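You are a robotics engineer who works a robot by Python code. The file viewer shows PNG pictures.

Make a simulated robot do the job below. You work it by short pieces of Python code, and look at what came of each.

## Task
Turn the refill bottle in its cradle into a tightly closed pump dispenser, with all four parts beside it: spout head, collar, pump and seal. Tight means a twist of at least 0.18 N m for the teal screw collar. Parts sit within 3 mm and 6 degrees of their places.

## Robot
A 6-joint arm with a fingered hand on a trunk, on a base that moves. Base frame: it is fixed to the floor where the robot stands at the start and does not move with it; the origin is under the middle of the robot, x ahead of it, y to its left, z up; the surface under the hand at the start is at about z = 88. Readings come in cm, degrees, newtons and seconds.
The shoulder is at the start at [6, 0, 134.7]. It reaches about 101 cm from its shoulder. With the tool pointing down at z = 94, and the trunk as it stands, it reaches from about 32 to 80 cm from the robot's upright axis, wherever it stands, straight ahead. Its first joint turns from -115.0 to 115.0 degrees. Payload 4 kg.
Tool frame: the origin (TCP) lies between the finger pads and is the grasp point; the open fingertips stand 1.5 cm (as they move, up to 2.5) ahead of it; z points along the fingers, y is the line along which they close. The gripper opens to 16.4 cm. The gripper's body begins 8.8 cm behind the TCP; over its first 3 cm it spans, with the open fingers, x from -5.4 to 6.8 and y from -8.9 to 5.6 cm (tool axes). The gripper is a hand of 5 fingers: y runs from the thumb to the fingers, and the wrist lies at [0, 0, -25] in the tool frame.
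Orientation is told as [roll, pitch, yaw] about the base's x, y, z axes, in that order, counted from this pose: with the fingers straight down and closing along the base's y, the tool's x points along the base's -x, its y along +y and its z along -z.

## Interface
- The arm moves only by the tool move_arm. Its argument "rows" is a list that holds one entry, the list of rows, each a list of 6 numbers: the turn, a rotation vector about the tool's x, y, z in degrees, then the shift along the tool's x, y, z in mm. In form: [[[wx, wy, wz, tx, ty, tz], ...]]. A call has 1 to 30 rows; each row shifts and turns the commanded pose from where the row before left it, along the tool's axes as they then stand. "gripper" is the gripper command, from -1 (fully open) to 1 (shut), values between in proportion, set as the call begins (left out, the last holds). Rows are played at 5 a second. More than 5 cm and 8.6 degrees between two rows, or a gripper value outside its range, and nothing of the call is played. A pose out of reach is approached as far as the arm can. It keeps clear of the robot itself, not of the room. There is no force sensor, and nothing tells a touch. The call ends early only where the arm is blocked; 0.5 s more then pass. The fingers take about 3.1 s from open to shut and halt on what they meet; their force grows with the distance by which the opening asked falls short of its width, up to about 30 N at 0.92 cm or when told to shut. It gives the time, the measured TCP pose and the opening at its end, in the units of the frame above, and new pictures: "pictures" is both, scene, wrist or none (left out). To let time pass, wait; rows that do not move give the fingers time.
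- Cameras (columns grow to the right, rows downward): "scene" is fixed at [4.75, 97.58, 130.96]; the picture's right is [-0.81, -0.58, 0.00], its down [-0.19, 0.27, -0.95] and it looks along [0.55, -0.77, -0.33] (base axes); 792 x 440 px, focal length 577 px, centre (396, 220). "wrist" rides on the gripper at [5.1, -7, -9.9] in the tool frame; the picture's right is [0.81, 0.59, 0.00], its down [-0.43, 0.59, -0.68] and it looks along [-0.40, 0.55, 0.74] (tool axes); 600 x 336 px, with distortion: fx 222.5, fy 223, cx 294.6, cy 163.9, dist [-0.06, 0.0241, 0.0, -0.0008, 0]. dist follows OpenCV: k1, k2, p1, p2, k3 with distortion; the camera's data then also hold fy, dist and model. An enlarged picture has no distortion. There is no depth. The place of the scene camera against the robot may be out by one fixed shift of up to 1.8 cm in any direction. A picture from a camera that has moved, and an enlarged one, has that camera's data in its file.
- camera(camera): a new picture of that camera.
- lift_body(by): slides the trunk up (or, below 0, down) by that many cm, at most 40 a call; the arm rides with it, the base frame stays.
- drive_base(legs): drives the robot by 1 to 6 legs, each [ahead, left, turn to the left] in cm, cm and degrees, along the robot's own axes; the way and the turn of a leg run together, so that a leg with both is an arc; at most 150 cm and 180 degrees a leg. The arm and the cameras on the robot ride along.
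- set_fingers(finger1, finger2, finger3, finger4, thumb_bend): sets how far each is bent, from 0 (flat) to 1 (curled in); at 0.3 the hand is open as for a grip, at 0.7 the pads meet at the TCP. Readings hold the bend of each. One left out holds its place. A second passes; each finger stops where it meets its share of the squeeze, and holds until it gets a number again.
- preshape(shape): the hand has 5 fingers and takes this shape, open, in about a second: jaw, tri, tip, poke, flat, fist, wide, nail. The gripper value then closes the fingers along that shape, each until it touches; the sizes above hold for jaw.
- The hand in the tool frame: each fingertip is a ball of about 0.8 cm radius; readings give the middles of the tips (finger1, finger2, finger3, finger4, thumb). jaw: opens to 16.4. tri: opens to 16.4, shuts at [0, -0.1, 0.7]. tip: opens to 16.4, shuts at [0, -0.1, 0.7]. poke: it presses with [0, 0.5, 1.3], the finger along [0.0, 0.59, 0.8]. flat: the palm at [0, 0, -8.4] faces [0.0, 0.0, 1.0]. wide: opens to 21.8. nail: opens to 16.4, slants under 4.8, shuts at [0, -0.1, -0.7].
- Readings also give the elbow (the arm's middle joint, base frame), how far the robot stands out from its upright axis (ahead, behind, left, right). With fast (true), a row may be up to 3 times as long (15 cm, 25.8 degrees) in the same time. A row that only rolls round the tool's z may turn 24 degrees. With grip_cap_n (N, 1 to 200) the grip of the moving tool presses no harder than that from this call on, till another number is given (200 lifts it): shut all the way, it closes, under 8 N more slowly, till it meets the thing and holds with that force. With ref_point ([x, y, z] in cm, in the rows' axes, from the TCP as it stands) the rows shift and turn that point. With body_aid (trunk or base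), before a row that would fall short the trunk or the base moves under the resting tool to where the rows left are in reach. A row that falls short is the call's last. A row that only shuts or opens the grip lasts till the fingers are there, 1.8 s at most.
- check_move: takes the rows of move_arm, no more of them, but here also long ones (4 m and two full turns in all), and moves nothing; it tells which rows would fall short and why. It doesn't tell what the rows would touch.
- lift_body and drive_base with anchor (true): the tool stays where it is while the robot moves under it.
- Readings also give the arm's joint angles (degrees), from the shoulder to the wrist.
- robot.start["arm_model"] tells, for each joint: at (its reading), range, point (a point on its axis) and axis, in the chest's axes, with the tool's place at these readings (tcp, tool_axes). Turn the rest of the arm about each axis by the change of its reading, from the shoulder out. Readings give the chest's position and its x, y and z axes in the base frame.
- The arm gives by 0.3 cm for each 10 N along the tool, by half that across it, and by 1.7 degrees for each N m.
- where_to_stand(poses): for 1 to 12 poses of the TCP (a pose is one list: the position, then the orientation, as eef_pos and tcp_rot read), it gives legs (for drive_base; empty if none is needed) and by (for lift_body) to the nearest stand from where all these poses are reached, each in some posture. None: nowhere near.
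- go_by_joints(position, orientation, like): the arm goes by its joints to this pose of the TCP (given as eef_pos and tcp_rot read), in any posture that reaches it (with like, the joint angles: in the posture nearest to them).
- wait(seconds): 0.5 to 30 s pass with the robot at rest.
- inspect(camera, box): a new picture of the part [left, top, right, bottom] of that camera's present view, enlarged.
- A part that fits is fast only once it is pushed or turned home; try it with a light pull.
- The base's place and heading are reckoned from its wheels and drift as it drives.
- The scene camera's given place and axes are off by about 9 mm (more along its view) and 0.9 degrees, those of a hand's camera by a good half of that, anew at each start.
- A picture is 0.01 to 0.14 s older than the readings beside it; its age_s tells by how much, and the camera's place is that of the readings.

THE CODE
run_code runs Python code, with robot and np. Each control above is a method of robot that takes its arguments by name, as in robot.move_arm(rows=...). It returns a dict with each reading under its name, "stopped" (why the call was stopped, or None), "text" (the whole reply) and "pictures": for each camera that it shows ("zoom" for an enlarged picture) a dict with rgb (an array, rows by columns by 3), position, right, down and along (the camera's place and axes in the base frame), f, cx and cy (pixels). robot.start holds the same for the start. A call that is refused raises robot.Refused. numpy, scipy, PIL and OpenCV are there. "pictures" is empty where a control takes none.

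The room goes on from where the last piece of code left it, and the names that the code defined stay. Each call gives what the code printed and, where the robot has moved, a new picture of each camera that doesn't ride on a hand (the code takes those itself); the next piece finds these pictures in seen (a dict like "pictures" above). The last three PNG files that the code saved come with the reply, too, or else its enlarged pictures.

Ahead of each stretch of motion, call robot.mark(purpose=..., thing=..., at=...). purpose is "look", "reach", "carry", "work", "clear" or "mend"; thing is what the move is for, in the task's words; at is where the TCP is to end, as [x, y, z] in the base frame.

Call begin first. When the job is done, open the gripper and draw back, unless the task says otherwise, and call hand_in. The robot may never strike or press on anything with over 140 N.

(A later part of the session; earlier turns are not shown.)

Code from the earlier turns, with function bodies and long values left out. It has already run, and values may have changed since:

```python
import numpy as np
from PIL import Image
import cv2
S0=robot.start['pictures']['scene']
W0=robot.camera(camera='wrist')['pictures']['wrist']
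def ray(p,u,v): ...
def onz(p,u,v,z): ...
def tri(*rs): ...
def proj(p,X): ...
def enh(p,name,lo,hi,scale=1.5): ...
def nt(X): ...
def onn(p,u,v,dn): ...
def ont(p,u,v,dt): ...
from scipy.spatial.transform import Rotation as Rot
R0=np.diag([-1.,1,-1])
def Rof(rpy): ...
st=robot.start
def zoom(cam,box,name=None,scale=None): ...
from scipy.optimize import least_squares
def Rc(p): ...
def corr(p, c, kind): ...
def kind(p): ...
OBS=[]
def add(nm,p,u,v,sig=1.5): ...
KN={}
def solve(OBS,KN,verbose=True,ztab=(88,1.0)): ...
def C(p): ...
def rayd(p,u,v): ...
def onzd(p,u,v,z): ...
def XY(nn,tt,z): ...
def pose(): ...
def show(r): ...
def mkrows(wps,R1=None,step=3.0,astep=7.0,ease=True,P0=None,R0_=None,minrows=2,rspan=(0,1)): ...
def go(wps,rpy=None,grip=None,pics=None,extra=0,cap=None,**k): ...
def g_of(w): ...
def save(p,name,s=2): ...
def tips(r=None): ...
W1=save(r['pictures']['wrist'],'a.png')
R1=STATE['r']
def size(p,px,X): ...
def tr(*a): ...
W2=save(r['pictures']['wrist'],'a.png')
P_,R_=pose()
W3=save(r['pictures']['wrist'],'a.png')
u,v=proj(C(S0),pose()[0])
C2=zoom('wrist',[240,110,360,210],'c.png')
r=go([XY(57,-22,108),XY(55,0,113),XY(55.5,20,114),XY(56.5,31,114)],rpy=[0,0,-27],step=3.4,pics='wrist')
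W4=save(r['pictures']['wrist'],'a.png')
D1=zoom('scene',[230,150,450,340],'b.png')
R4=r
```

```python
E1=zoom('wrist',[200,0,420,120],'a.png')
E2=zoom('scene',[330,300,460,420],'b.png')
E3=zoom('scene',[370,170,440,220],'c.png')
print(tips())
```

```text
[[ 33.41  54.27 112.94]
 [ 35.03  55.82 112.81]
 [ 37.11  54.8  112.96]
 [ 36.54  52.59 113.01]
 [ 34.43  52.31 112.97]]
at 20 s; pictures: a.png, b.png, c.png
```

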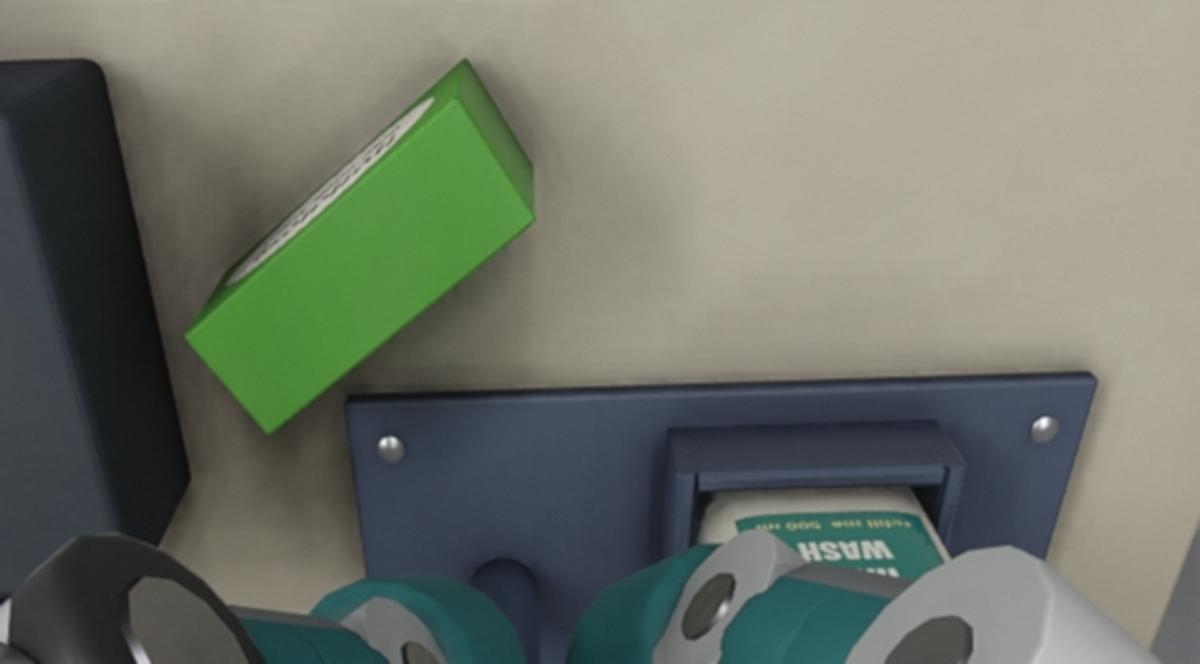

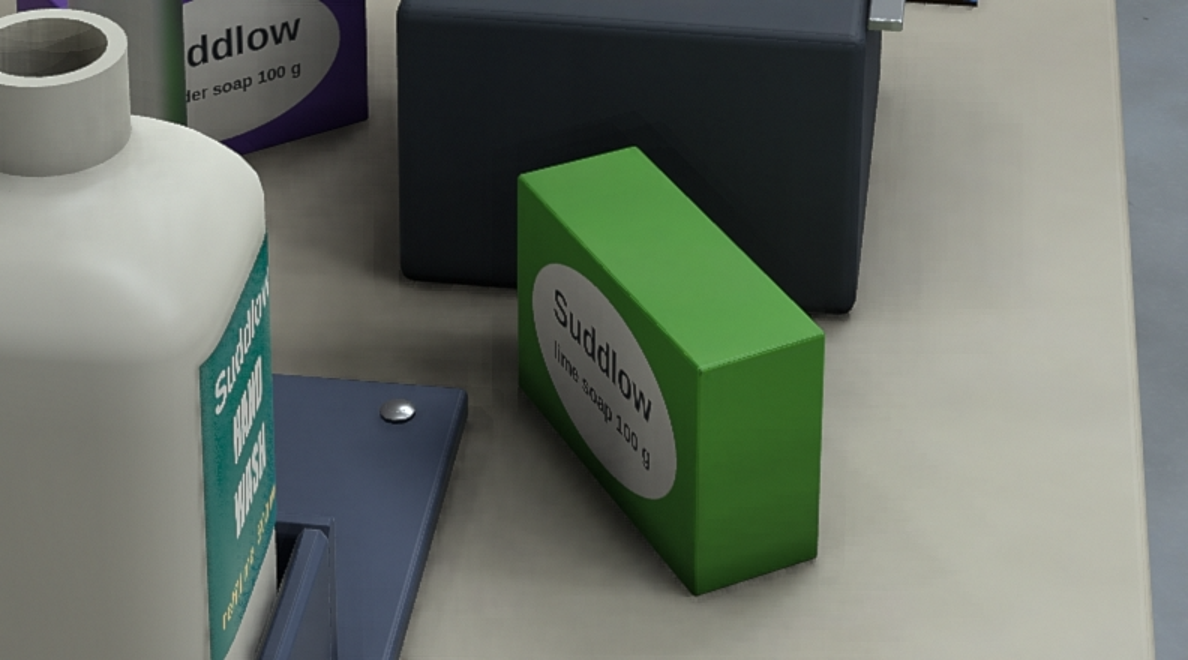

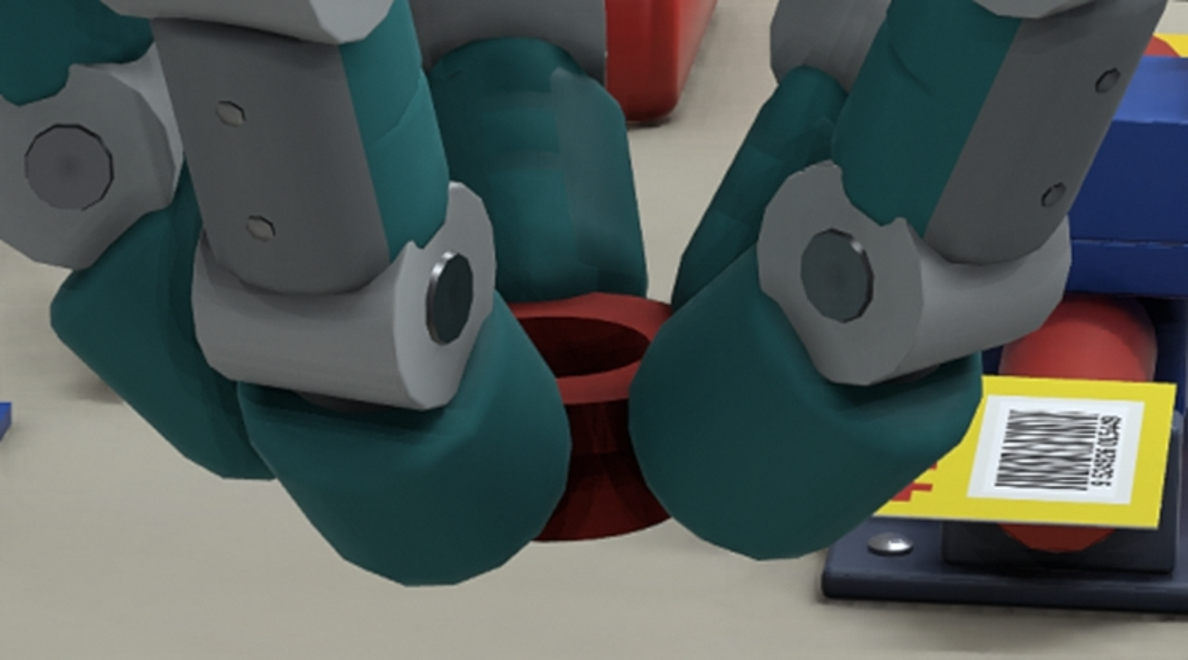

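```python
for nm,a,b in [('G1',(518,175),(268,434)),('G2',(636,146),(186,337)),('G3',(823,333),(456,98)),('G4',(702,370),(534,217)),('TOg5',(817,557),(466,59)),('TOg6',(696,596),(533,163)),('riv3',(397,411),(391,449))]:
    add(nm,E2,*a,4);add(nm,E1,*b,4)
add('T3',W4,246,330,3)
P_,R_=pose();KN['s4']=P_+R_@np.array([0,0,0.38]);add('s4',E3,550,346,15)
add('riv',W3,503,172,2);add('riv2',W3,436,70,2);add('L1',W3,770,117,3);add('L2',W3,987,19,3);add('yd',W3,638,394,2)
cS,cW,ZT,PT=solve(OBS,KN)
print('holder base',nt(onzd(E1,505,592,ZT+0.5)))
print('cradle rim',nt(onzd(E1,680,474,ZT+3.5)),nt(onzd(E1,962,463,ZT+3.5)), nt(onzd(E1,668,431,ZT+0.5)),nt(onzd(E1,938,422,ZT+0.5)))
for tt in (29,30,31): print('pump top',nt(ont(C(D1),480/1.5,302/1.5,tt)))
for tt in (38,39,40): print('neck',nt(ont(C(D1),438/1.5,549/1.5,tt)))
```

```text
cost 28.029313948033614 187
S [-0.19  0.11 -0.32 -0.19  1.52 -0.58] [0.09 0.07 0.12 0.11 0.16 0.25]
W [-0.01 -0.33  0.2  -0.11  0.49 -0.24] [0.12 0.14 0.12 0.07 0.06 0.08]
ztab 88.55204814033802 0.10487138187018326
G1 [41.08 49.77 94.16] [59.71 24.49 94.16] [0.13 0.11 0.17]
G2 [39.71 47.25 94.19] [57.31 22.92 94.19] [0.12 0.11 0.18]
G3 [32.44 51.07 94.14] [52.7  29.72 94.14] [0.09 0.1  0.16]
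G4 [33.69 53.58 94.14] [54.99 31.35 94.14] [0.09 0.1  0.16]
L1 [64.21  5.68 95.89] [ 59.29 -25.29  95.89] [0.08 0.09 0.09]
L2 [60.89 11.79 95.92] [ 59.25 -18.34  95.92] [0.07 0.09 0.08]
L3 [59.4   2.91 95.85] [ 53.74 -25.46  95.85] [0.06 0.07 0.08]
L4 [56.07  9.05 95.85] [ 53.7  -18.48  95.85] [0.07 0.09 0.08]
O1 [81.13 18.03 93.83] [ 80.04 -22.39  93.83] [0.17 0.16 0.15]
O2 [80.83 15.25 93.86] [ 78.46 -24.69  93.86] [0.17 0.16 0.15]
O3 [72.62 15.79 93.85] [ 71.47 -20.34  93.85] [0.15 0.15 0.14]
O4 [72.77 18.68 93.85] [ 72.98 -17.87  93.85] [0.15 0.15 0.14]
T1 [48.12 15.72 88.62] [49.85 -8.84 88.62] [0.11 0.15 0.11]
T2 [42.1  26.91 88.59] [49.82  3.86 88.59] [0.11 0.17 0.11]
T3 [74.81 30.26 88.64] [80.24 -8.62 88.64] [0.18 0.16 0.12]
T4 [68.91 41.28 88.58] [80.23  3.88 88.58] [0.16 0.16 0.12]
TO5 [72.6  15.85 88.52] [ 71.48 -20.28  88.52] [0.15 0.16 0.12]
TO6 [72.81 18.67 88.55] [ 73.   -17.89  88.55] [0.16 0.16 0.12]
TOg5 [32.47 51.01 88.65] [52.69 29.65 88.65] [0.09 0.11 0.14]
TOg6 [33.74 53.51 88.66] [55.   31.26 88.66] [0.09 0.11 0.14]
collar [53.88 62.24 90.43] [76.87 29.46 90.43] [0.19 0.2  0.18]
riv [69.6  -5.45 89.04] [ 58.79 -37.64  89.04] [0.1  0.1  0.12]
riv2 [64.63 -8.37 88.96] [ 53.03 -37.88  88.96] [0.08 0.08 0.14]
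riv3 [41.89 53.07 89.63] [61.97 27.03 89.63] [0.14 0.12 0.19]
seal [69.9   0.01 89.46] [ 61.64 -32.97  89.46] [0.07 0.07 0.09]
yd [87.46  3.62 89.95] [ 78.82 -38.07  89.95] [0.17 0.11 0.14]
holder base [67.02 30.23 89.05]
cradle rim [61.92 35.31 92.05] [61.8  43.07 92.05] [61.88 35.24 89.05] [61.81 43.19 89.05]
pump top [ 66.95  29.   107.67]
pump top [ 66.65  30.   108.06]
pump top [ 66.35  31.   108.46]
neck [ 65.76  38.   103.99]
neck [ 65.43  39.   104.54]
neck [ 65.1   40.   105.09]
at 20 s; pictures: none, as the robot has not moved
```

```python
robot.mark(purpose='carry',thing='seal',at=[39.3,65.4,105.8])
d=XY(9.5,1,0)
r=show(robot.drive_base(legs=[[float(d[0]),float(d[1]),0]]))
r=go([XY(66,39.2,113)],rpy=[0,0,-27],step=2.5,pics='wrist')
W5=save(r['pictures']['wrist'],'a.png');R5=r
F1=zoom('wrist',[200,20,400,140],'b.png')
F2=zoom('scene',[240,200,360,340],'c.png')
```

```text
{'stopped': None, 'time': 21.2, 'eef_pos': [43.18, 59.49, 113.65], 'tcp_rot': [-0.2, -0.2, -27.1], 'grip_width': 1.94, 'bend': [0.65, 0.64, 0.64, 0.65, 0.65], 'joint angles': [-61.6, 40.5, 0.0, 84.7, -0.2, 54.8, -1.2], 'robot x, y, heading': [7.8, 5.36, 0.1]} nt [ 66.14  32.08 113.65]
{'stopped': None, 'time': 22.6, 'eef_pos': [39.58, 65.82, 113.15], 'tcp_rot': [-0.1, 0.0, -27.0], 'grip_width': 1.92, 'bend': [0.65, 0.64, 0.64, 0.64, 0.65], 'joint angles': [-66.8, 47.3, 0.0, 73.7, 0.2, 59.0, 3.8], 'robot x, y, heading': [7.8, 5.36, 0.1]} nt [ 65.95  39.36 113.15]
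at 23 s; pictures: scene, a.png, b.png, c.png
```

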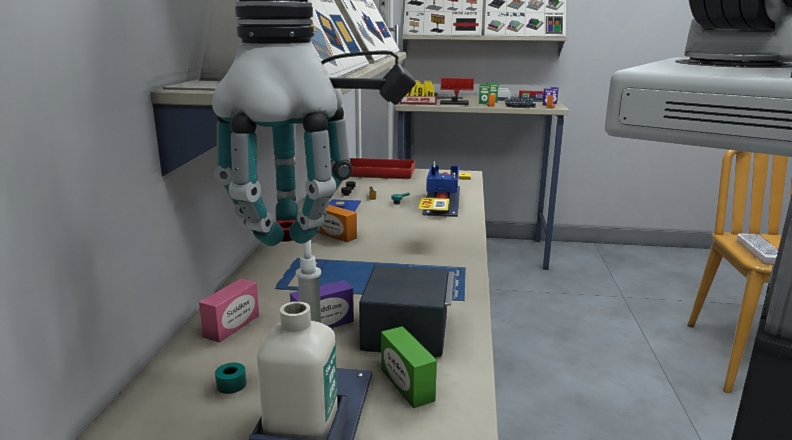

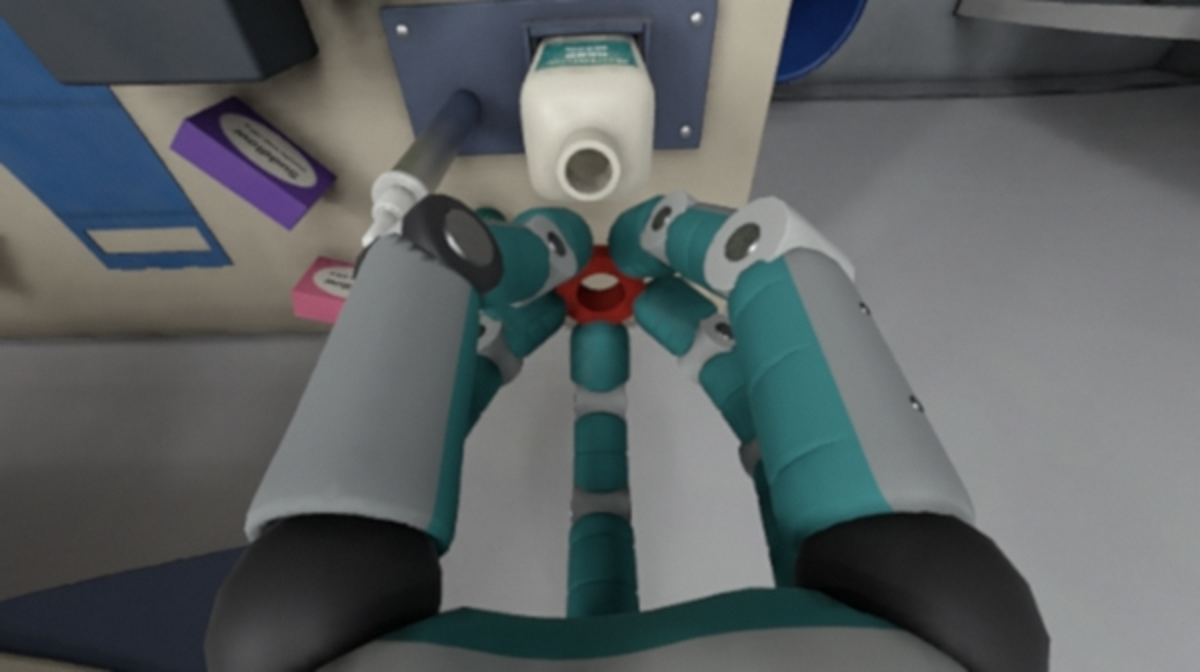

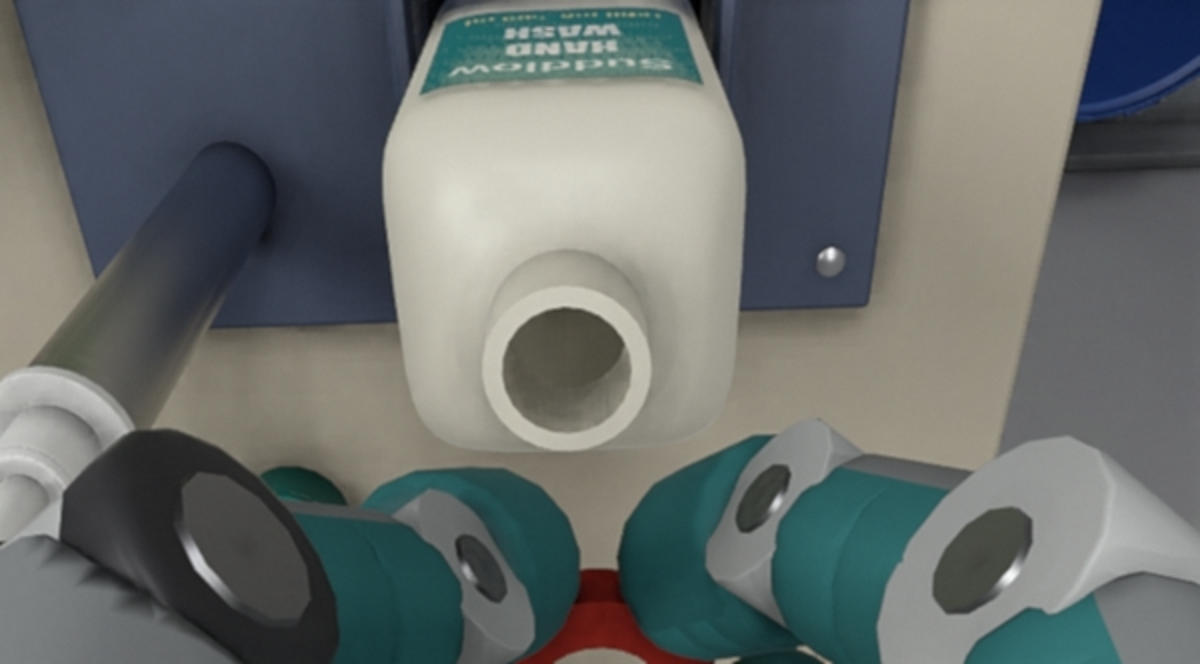

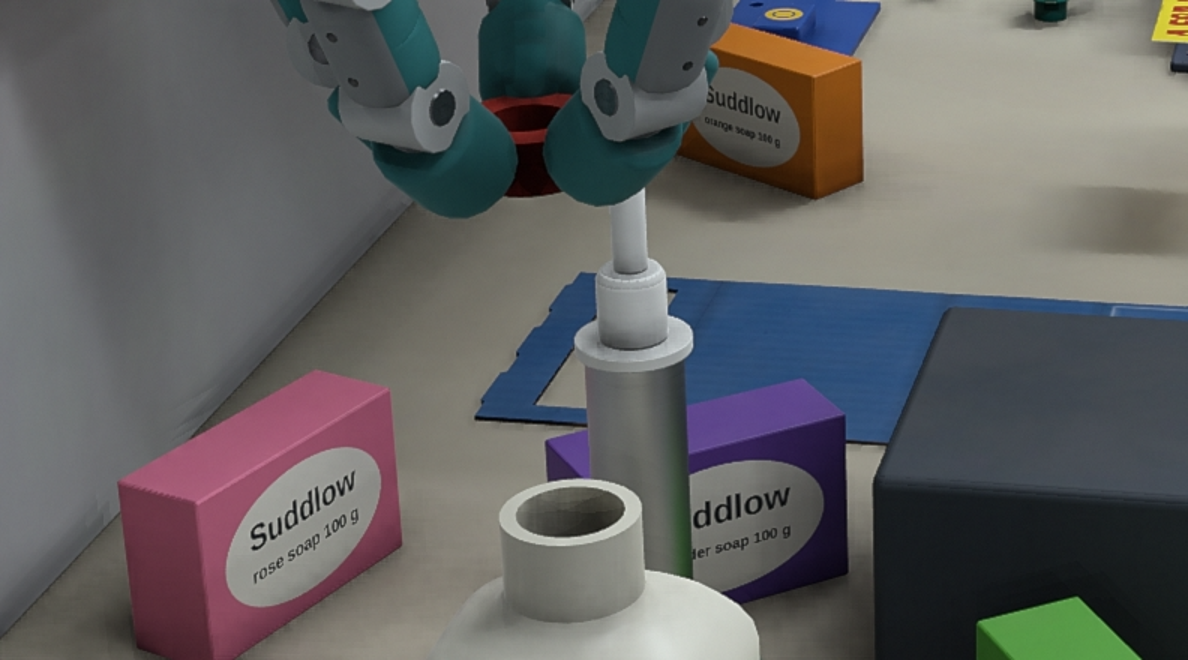

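```python
def camtool(p,r):
    P_=np.array(r['eef_pos']);R_=Rof(r['tcp_rot'])
    return R_.T@(p['position']-P_),Rot.from_matrix(R_.T@Rc(p)).as_rotvec(degrees=True)
for p,r in [(W0,robot.start),(W1,R1),(W4,R4),(W5,R5)]: print(*camtool(p,r))
G1=zoom('scene',[265,290,325,335],'a.png')
G2=zoom('scene',[255,205,320,250],'b.png')
G3=zoom('wrist',[165,50,335,120],'c.png')
```

```text
[ 5.01 -6.8  -9.87] [-41.23 -13.5   34.11]
[ 4.92 -7.01 -9.76] [-41.21 -13.48  34.17]
[ 5.17 -6.66 -9.84] [-41.18 -13.33  34.29]
[ 5.16 -6.97 -9.83] [-41.19 -13.38  34.41]
at 23 s; pictures: a.png, b.png, c.png
```

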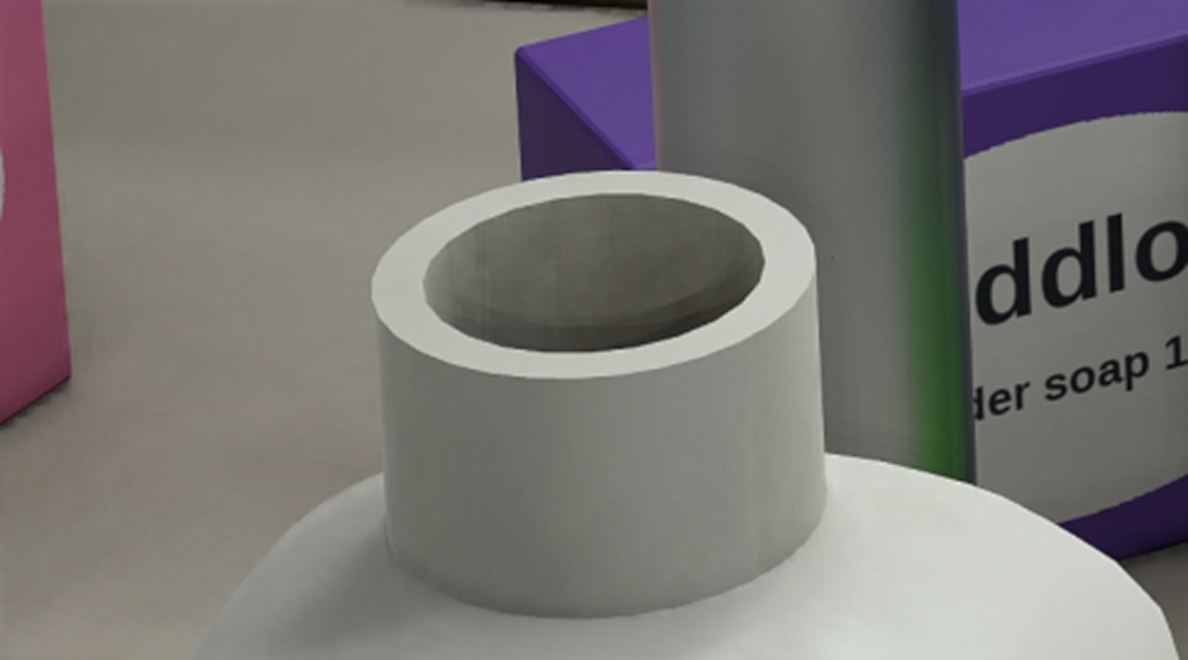

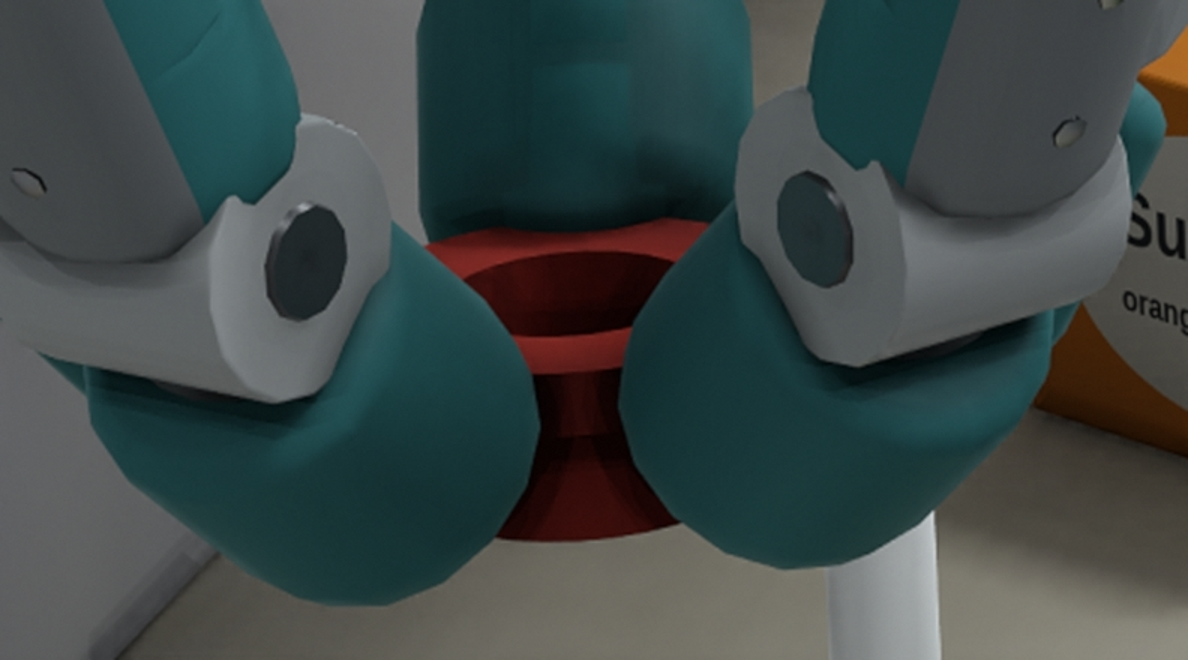

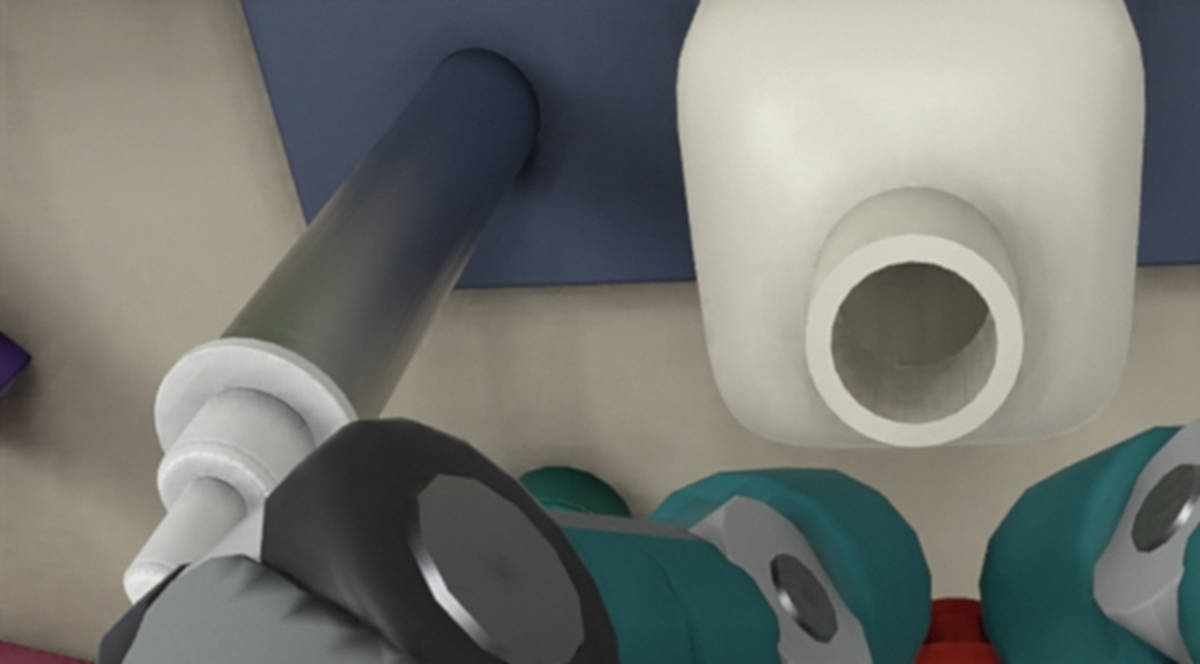

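```python
MP=np.array([5.08,-6.92,-9.85]);MR=Rot.from_rotvec([-41.2,-13.42,34.22],degrees=True).as_matrix()
POSES=[]
def addpose(pic,eef,rot,post):
    Rp=Rc(pic)@MR.T;Pp=pic['position']-Rp@MP
    Rr=Rof(rot);Rm=Rot.from_matrix([Rp,Rr]).mean().as_matrix()
    POSES.append(dict(cam=np.array(pic['position']),P=(Pp+np.array(eef))/2,R=Rm,post=post));return len(POSES)-1
addpose(W0,st['eef_pos'],st['tcp_rot'],0);addpose(W1,R1['eef_pos'],R1['tcp_rot'],0)
addpose(W2,[69.85,0.05,90.86],[-0.3,0,-52],0);addpose(W3,[67.6,-0.7,102.48],[-0.3,0,-52],0)
addpose(W4,R4['eef_pos'],R4['tcp_rot'],0);addpose(W5,R5['eef_pos'],R5['tcp_rot'],1)
def pid(p): return int(np.argmin([np.linalg.norm(q['cam']-p['position']) for q in POSES]))
OB=[];TP={}   # TP: tool-frame points: name->(prior,sigma)
def ob(nm,p,u,v,sig=3,k=None):
    s=p.get('s',1)
    if kind(p)=='W' and k is None:k=pid(p)
    OB.append((nm,p,u/s,v/s,sig/s,k))
for nm,p,u,v,sg in OBS:
    if nm in KN:
        k={'f':0,'g':1,'s':4}[nm[0]]
        if nm=='s4': continue
        TP[nm]=(np.array((st if k==0 else R1)['fingertips'][int(nm[1])]),np.array([.1,.1,.15]));OB.append((nm,p,u,v,sg,k))
    else: OB.append((nm,p,u,v,sg,pid(p) if kind(p)=='W' else None))
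TP['hseal']=(np.array([0,0,0.38]),np.array([.06,.06,.12]))
ob('hseal',E3,550,346,6,4);ob('hseal',G2,577,293,5,5);ob('hseal',C2,597.5,241,2,3)
ob('seal',W2,602,275,1.5);ob('L1',W2,1020,228,3);ob('riv2',W2,283,88,2);ob('yd',W2,649,524,2)
ob('neck',G1,594,274,2);ob('neck',F1,567,368.5,2);ob('neck',G3,915,341,2)
ob('riv3',W5,402,30,2);ob('riv4',W5,696,18,2);ob('riv4',E1,1044,429,3);ob('T3',W5,108,268,3);ob('T4',W5,232,264,3)
ob('U1',W5,170,148,3);ob('U1',F2,803,379,4);ob('U2',W5,290,230,3);ob('U2',F2,547,439,4);ob('U3',W5,186,120,3);ob('U3',F2,845,414,4);ob('TOu',W5,232,97,3);ob('TOu',F2,848,573,4)
def toolpose(k,x):
    q=POSES[k];e=x[16+6*k:22+6*k];P_=q['P']+e[3:];R_=Rot.from_rotvec(np.radians(e[:3])).as_matrix()@q['R']
    if not q['post']:
        D=Rot.from_euler('z',x[15],degrees=True).as_matrix();P_=D@P_+[x[13],x[14],0];R_=D@R_
    return P_,R_
def wcam(p,P_,R_,c):
    q=dict(p);M=R_@MR;q['position']=P_+R_@MP;q['right'],q['down'],q['along']=M.T;return corr(q,c,0)
def solve2(show_=()):
    global cS,cW,ZT,PT,XS
    names=sorted({o[0] for o in OB});K=len(POSES);b=16+6*K
    x0=np.r_[cS,cW,ZT,np.zeros(3+6*K)]
    for nm in names:
        x0=np.r_[x0,TP[nm][0] if nm in TP else (PT[nm] if nm in PT else tri(*[ray(C(o[1]),o[2],o[3]) for o in OB if o[0]==nm])[0])]
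    def res(x):
        pts={nm:x[b+3*i:b+3+3*i] for i,nm in enumerate(names)}
        r=[x[0:3]/0.55,x[3:6]/np.array([.6,.6,.9]),x[6:9]/0.32,x[9:12]/0.33,[(x[12]-88.4)/.5],x[13:16]/0.3,x[16:b]/np.tile([.1,.1,.1,.08,.08,.08],K)]
        tp=[toolpose(k,x) for k in range(K)];cache={}
        for nm,p,u,v,sg,k in OB:
            key=(id(p),k if kind(p)=='W' else None)
            if key not in cache: cache[key]=corr(p,x[:6],0) if kind(p)=='S' else wcam(p,*tp[k],x[6:12])
            X=tp[k][0]+tp[k][1]@pts[nm] if nm in TP else pts[nm]
            r.append((proj(cache[key],X)-[u,v])/sg)
        for nm in names:
            if nm in TP:r.append((pts[nm]-TP[nm][0])/TP[nm][1])
            elif nm.startswith('T'): r.append([(pts[nm][2]-x[12]-(0 if nm.startswith('TO') else 0.1))/0.1])
        return np.concatenate(r)
    s=least_squares(res,x0,loss='soft_l1',f_scale=2,max_nfev=12);x=s.x;XS=x
    sd=np.sqrt(np.diag(np.linalg.inv(s.jac.T@s.jac)))
    cS,cW,ZT=x[:6],x[6:12],x[12];PT={nm:x[b+3*i:b+3+3*i] for i,nm in enumerate(names)}
    print('cost',s.cost,len(s.fun),'S',cS,'W',cW,'ztab',ZT,'drive',x[13:16])
    for nm in show_: i=names.index(nm);print(nm,PT[nm],nt(PT[nm]),sd[b+3*i:b+3+3*i])
def C(p):
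    if kind(p)=='S':return corr(p,cS,0)
    k=pid(p)
    return wcam(p,*(toolpose(k,XS) if 22+6*k<=16+6*NK[0] else (POSES[k]['P'],POSES[k]['R'])),cW)
XS=np.zeros(16+6*len(POSES));NK=[len(POSES)]
import time;t0=time.time()
solve2(['neck','hseal','collar','seal','riv3','riv4']);print(time.time()-t0)
P_,R_=toolpose(5,XS);print('tool',P_,nt(P_),'neck in tool',R_.T@(PT['neck']-P_),Rot.from_matrix(R_@R0).as_euler('xyz',degrees=True))
X=PT['neck'];print('neck dia',size(G1,443,X),size(G3,217,X),'inner',size(G1,341,X),size(G3,166,X))
```

```text
cost 20.776101146800123 304 S [-0.22  0.14 -0.38 -0.29  1.47 -0.71] W [-0.16 -0.24  0.3  -0.31  0.41 -0.18] ztab 88.52853195624725 drive [-0.03  0.12  0.01]
neck [ 39.37  65.32 104.47] [ 65.53  39.01 104.47] [0.1  0.1  0.12]
hseal [ 0.01 -0.03  0.37] [-0.   -0.03  0.37] [0.05 0.05 0.08]
collar [53.9  62.34 90.46] [76.93 29.53 90.46] [0.24 0.23 0.2 ]
seal [69.85  0.15 89.51] [ 61.66 -32.83  89.51] [0.2  0.19 0.11]
riv3 [41.98 53.01 89.55] [62.02 26.93 89.55] [0.16 0.16 0.2 ]
riv4 [32.92 69.91 89.25] [62.01 46.11 89.25] [0.16 0.27 0.58]
5.623641729354858
tool [ 39.46  65.76 113.14] [ 65.82  39.36 113.14] neck in tool [-0.12 -0.42  8.67] [ -0.07   0.04 -27.14]
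neck dia 2.783901034560566 2.7484581545724196 inner 2.142912534503732 2.1025071597189937
at 23 s; pictures: none, as the robot has not moved
```

```python
def rel(d,nrows=None,step=1.5,rot=(0,0,0),**kw):
    d=np.array(d,float);N=nrows or max(1,int(np.ceil(np.linalg.norm(d)/step*1.3)))
    w=np.sin(np.pi*(np.arange(N)+0.5)/N)**0.7;w/=w.sum()
    rows=[[float(x) for x in np.r_[np.array(rot)*wi,d*10*wi]] for wi in w]
    return show(robot.move_arm(rows=[rows],**kw))
r=rel([-0.13,-0.39,6.7],pictures='wrist');R6=r;W6=r['pictures']['wrist']
H1=zoom('scene',[260,280,330,325],'a.png')
H2=zoom('wrist',[260,105,340,170],'b.png')
```

```text
{'stopped': None, 'time': 24.1, 'eef_pos': [39.51, 65.38, 106.33], 'tcp_rot': [-0.1, 0.1, -27.0], 'grip_width': 1.93, 'bend': [0.65, 0.64, 0.64, 0.64, 0.65], 'joint angles': [-66.6, 52.6, 0.0, 74.9, 0.3, 52.4, 3.5], 'robot x, y, heading': [7.8, 5.36, 0.1]} nt [ 65.68  39.   106.33]
at 24 s; pictures: scene, a.png, b.png
```

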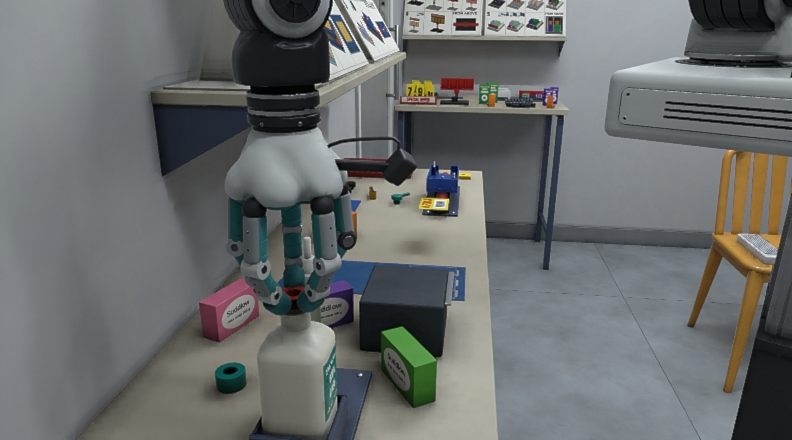

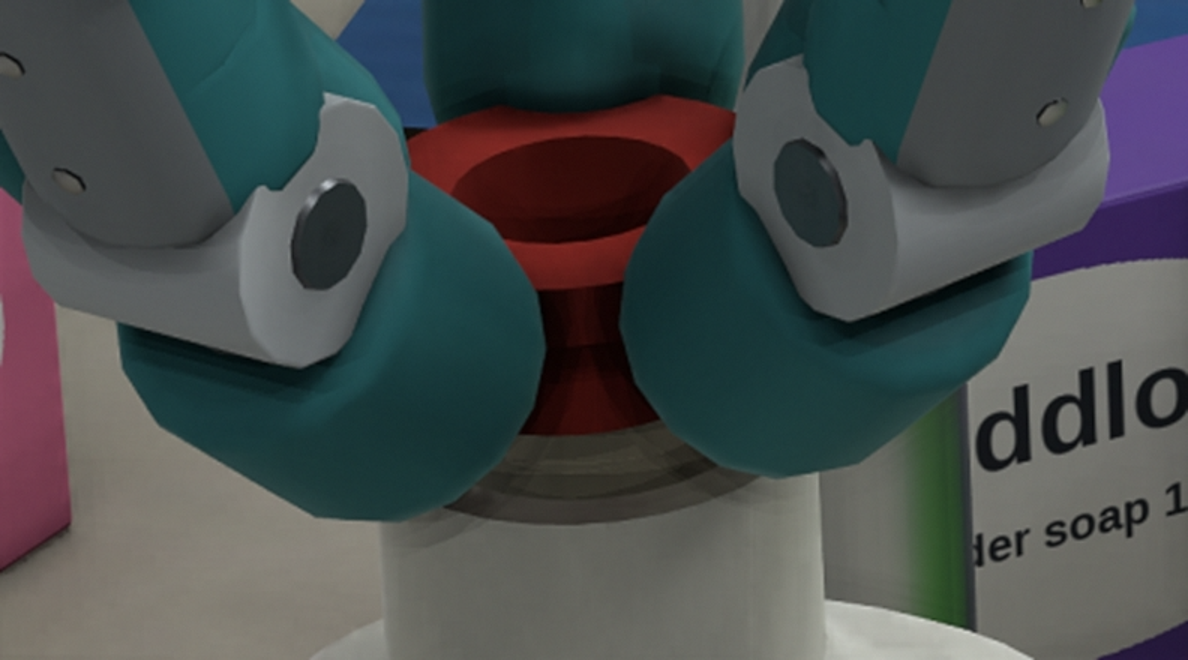

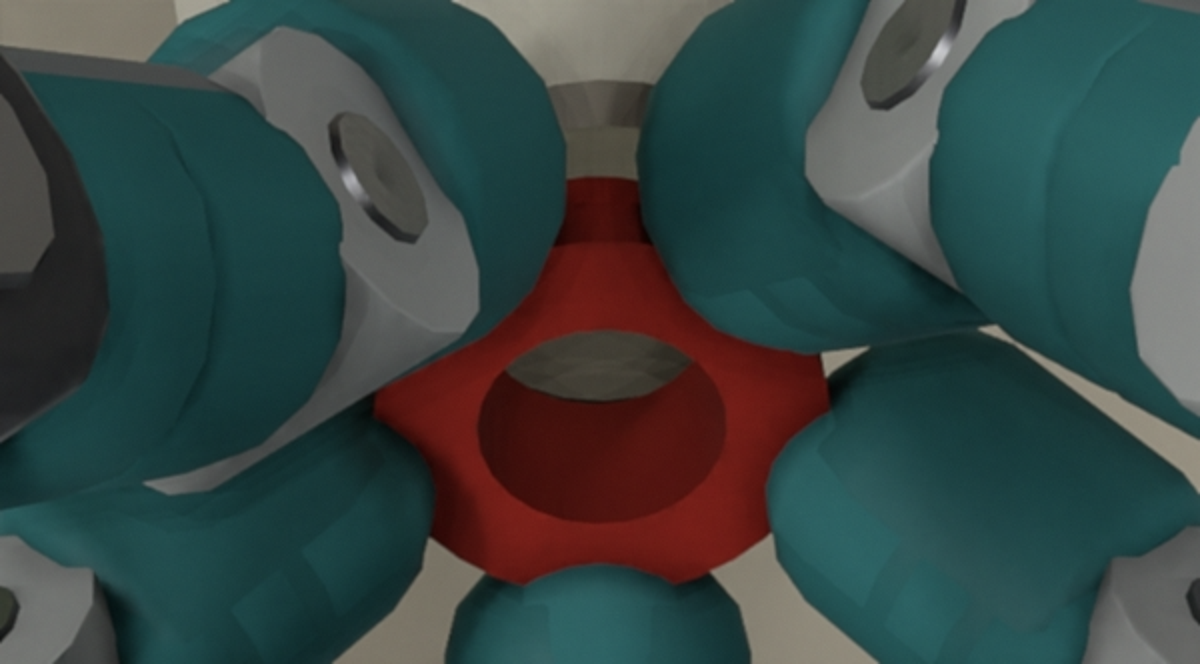

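```python
k6=addpose(W6,R6['eef_pos'],R6['tcp_rot'],1)
H3=zoom('wrist',[200,10,400,130],'a.png')
def circ(Cn,rad,Rm=np.eye(3),N=48):
    a=np.linspace(0,2*np.pi,N,endpoint=False);return np.array(Cn)+(np.c_[np.cos(a),np.sin(a),0*a]*rad)@Rm.T
def overlay(p,name,curves,cam=None):
    s=p.get('s',2);im=np.array(Image.fromarray(p['rgb']).resize((int(p['rgb'].shape[1]*s),int(p['rgb'].shape[0]*s)),Image.BICUBIC))
    q=cam or C(p)
    for pts,col in curves:
        for X in pts:
            u,v=proj(q,X)*s
            if abs(u)<5000 and abs(v)<5000: cv2.circle(im,(int(round(u*8-4)),int(round(v*8-4))),12,col,-1,cv2.LINE_AA,3)
    Image.fromarray(im).save(name)
```

```text
at 24 s; pictures: a.png
```

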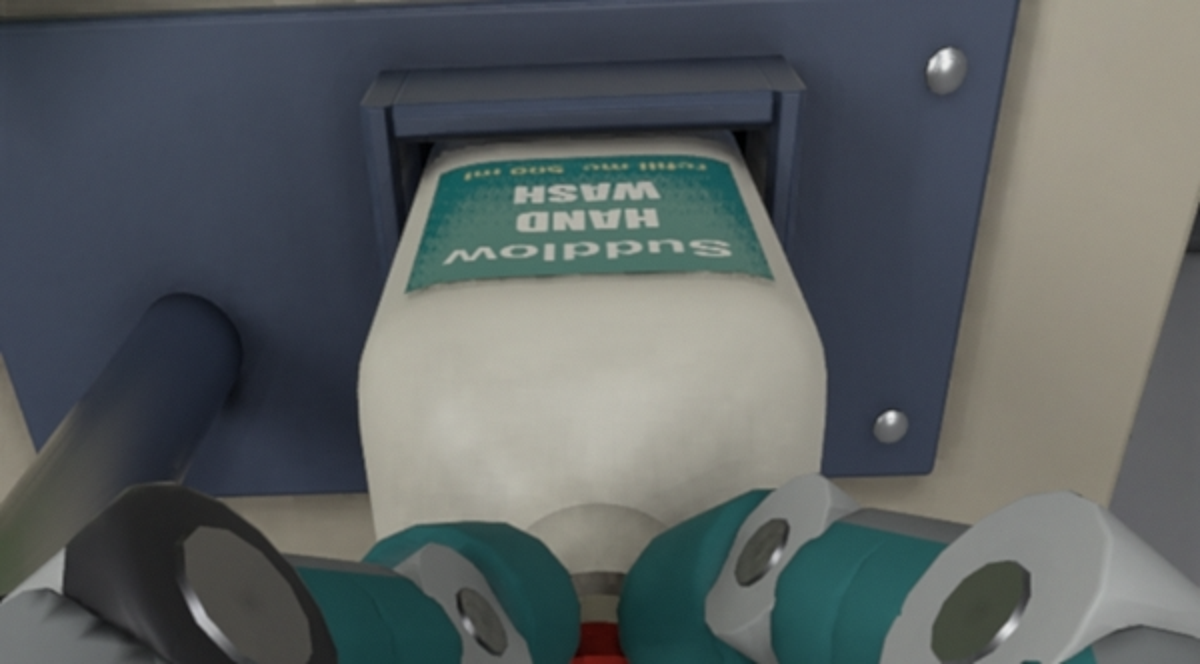

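```python
ob('riv4',H3,946,71,3);ob('riv5',H3,890,426,3);ob('riv5',F1,830,262,3)
ob('lab1',H3,405,293,3);ob('lab1',F1,420,95,3);ob('lab2',H3,775,280,3);ob('lab2',F1,704,84,3);ob('lab2',E2,201,366,4)
ob('hseal',H1,573,189,3,k6);ob('hseal',H2,602,426,2,k6)
XS=np.r_[XS,np.zeros(6)];NK[0]=len(POSES)
solve2(['neck','hseal'])
P_,R_=toolpose(k6,XS);print('tool',P_,nt(P_),'neck in tool',R_.T@(PT['neck']-P_),Rot.from_matrix(R_@R0).as_euler('xyz',degrees=True))
hs=P_+R_@PT['hseal'];N_=PT['neck']
cv=[(circ(N_,1.385),(255,255,0)),(circ(N_,1.06),(255,255,0)),(circ(N_-[0,0,1.65],1.385),(0,0,255)),(circ(hs,0.73),(0,255,0)),(circ(hs,1.35),(0,255,0)),(circ(hs-[0,0,1.2],1.0),(0,255,255))]
overlay(H1,'a.png',cv);overlay(H2,'b.png',cv);overlay(H3,'c.png',cv)
```

```text
cost 8656.759284846701 330 S [ -4.    -2.14   2.6    7.7   -7.57 -40.9 ] W [ 3.28 -1.98  1.2   1.27  3.51 -0.24] ztab 84.96365422287293 drive [-5.22 -1.93 -0.54]
neck [ 40.85  69.34 102.92] [ 68.73  41.86 102.92] [0.5  1.91 1.54]
hseal [ 0.47  0.63 -3.23] [ 0.71  0.33 -3.23] [0.43 0.49 0.95]
tool [ 39.4   67.65 105.72] [ 66.66  41.05 105.72] neck in tool [-0.53  2.28  2.7 ] [ -2.4    0.46 -27.33]
at 24 s; pictures: a.png, b.png, c.png
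```

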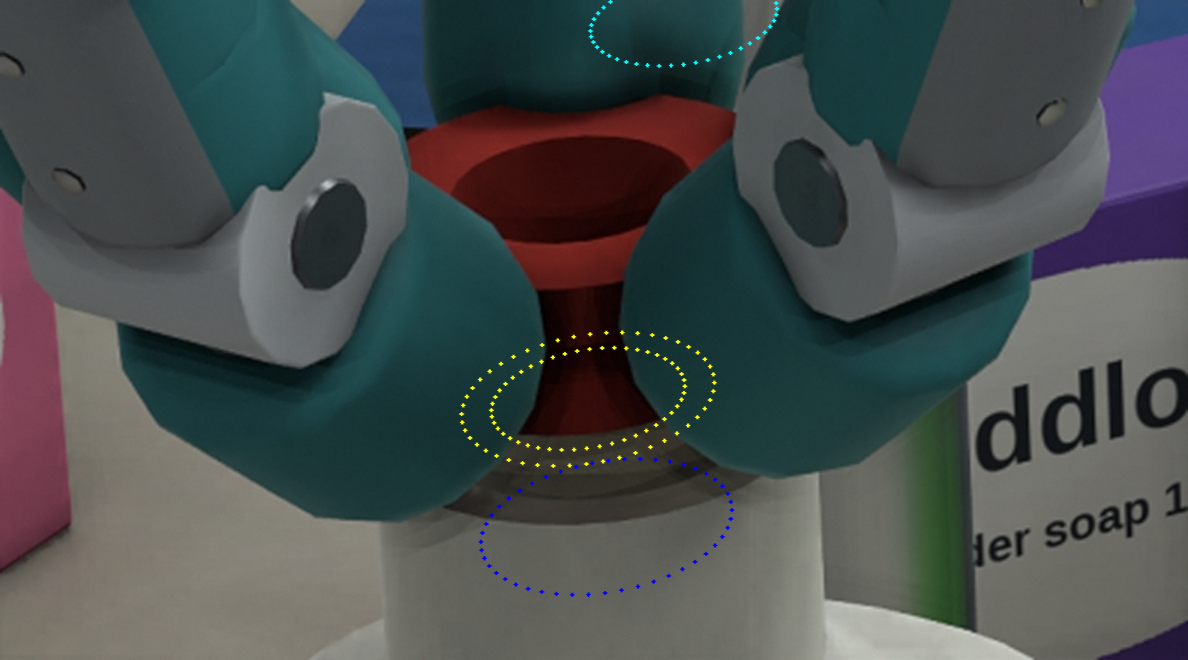

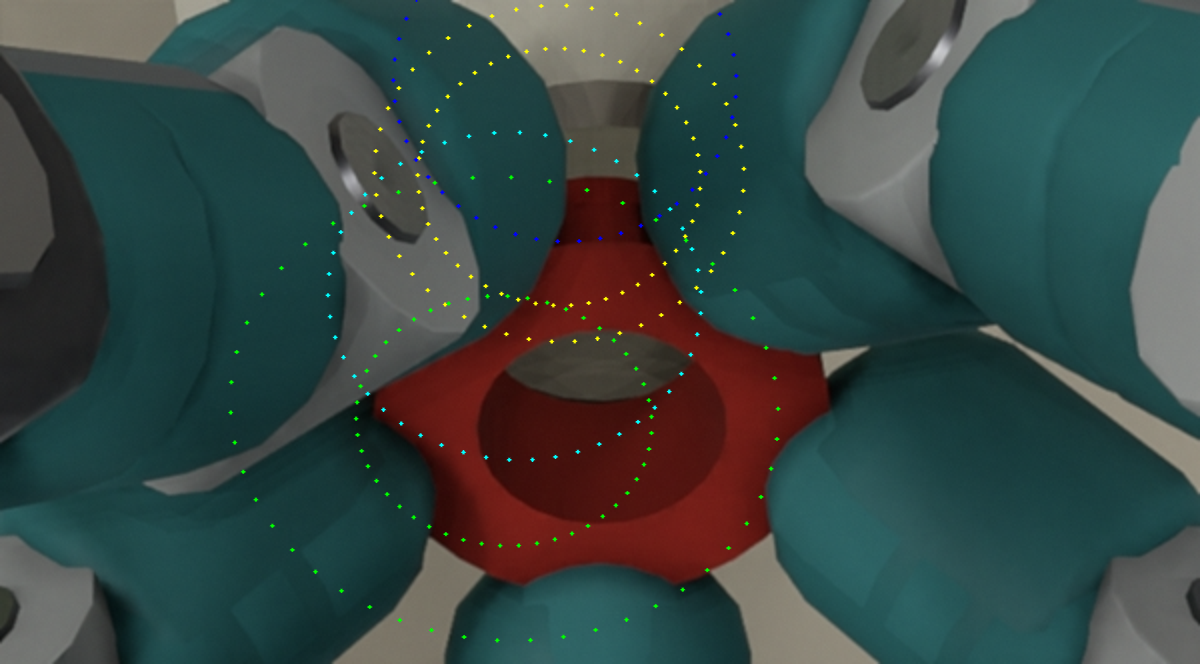

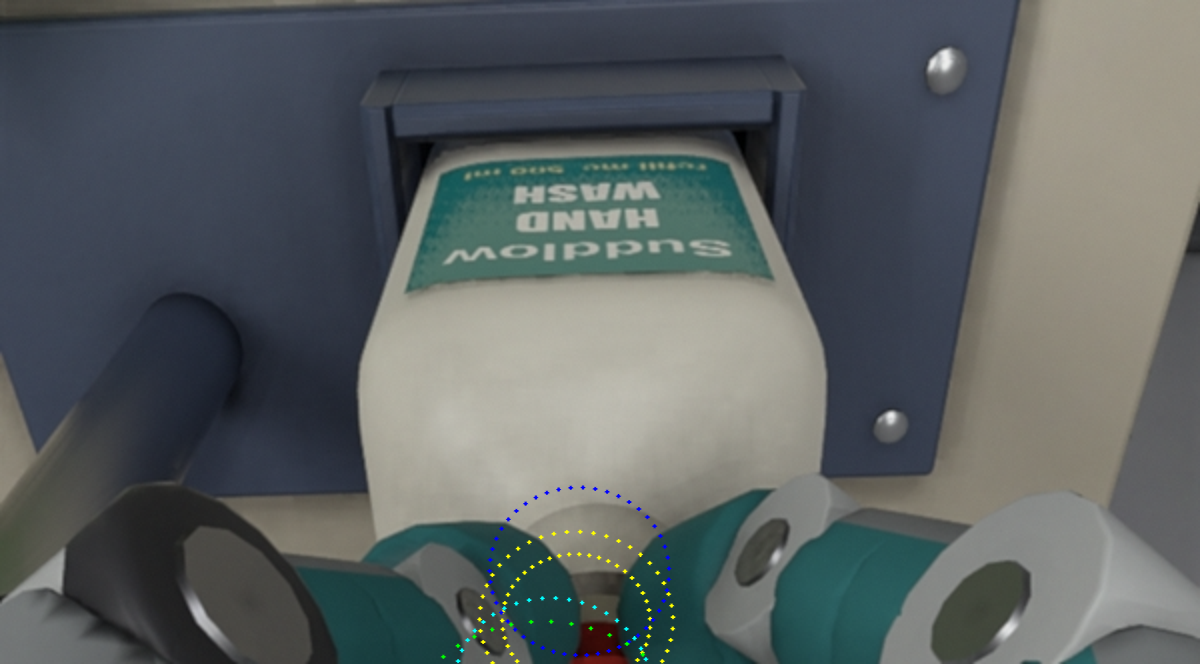

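```python
cS=np.array([-0.22,0.14,-0.38,-0.29,1.47,-0.71]);cW=np.array([-0.16,-0.24,0.3,-0.31,0.41,-0.18]);ZT=88.53;PT={}
XS=np.zeros(16+6*len(POSES));NK[0]=len(POSES)
def fit(show_=()):
    global XS
    XS=np.r_[XS[:16+6*NK[0]],np.zeros(6*(len(POSES)-NK[0]))];NK[0]=len(POSES);solve2(show_)
fit(['neck','hseal','collar'])
P_,R_=toolpose(k6,XS);print('tool',P_,nt(P_),'neck in tool',R_.T@(PT['neck']-P_),Rot.from_matrix(R_@R0).as_euler('xyz',degrees=True))
hs=P_+R_@PT['hseal'];N_=PT['neck']
cv=[(circ(N_,1.385),(255,255,0)),(circ(N_,1.06),(255,255,0)),(circ(N_-[0,0,1.65],1.385),(0,0,255)),(circ(hs,0.73),(0,255,0)),(circ(hs,1.35),(0,255,0)),(circ(hs-[0,0,1.2],1.0),(0,255,255))]
overlay(H1,'a.png',cv);overlay(H2,'b.png',cv);overlay(H3,'c.png',cv)
```

```text
cost 21.214493608687064 330 S [-0.23 -0.02 -0.45 -0.2   1.55 -0.93] W [-0.18 -0.15  0.28 -0.35  0.38 -0.16] ztab 88.4345513411172 drive [0.12 0.13 0.14]
neck [ 39.42  65.4  104.34] [ 65.61  39.06 104.34] [0.08 0.08 0.1 ]
hseal [-0.01  0.01  0.41] [-0.    0.01  0.41] [0.05 0.05 0.08]
collar [53.83 62.6  90.41] [77.   29.79 90.41] [0.21 0.2  0.19]
tool [ 39.49  65.39 106.35] [ 65.67  39.02 106.35] neck in tool [ 0.06 -0.02  2.01] [ -0.1    0.16 -27.01]
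at 24 s; pictures: a.png, b.png, c.png
```

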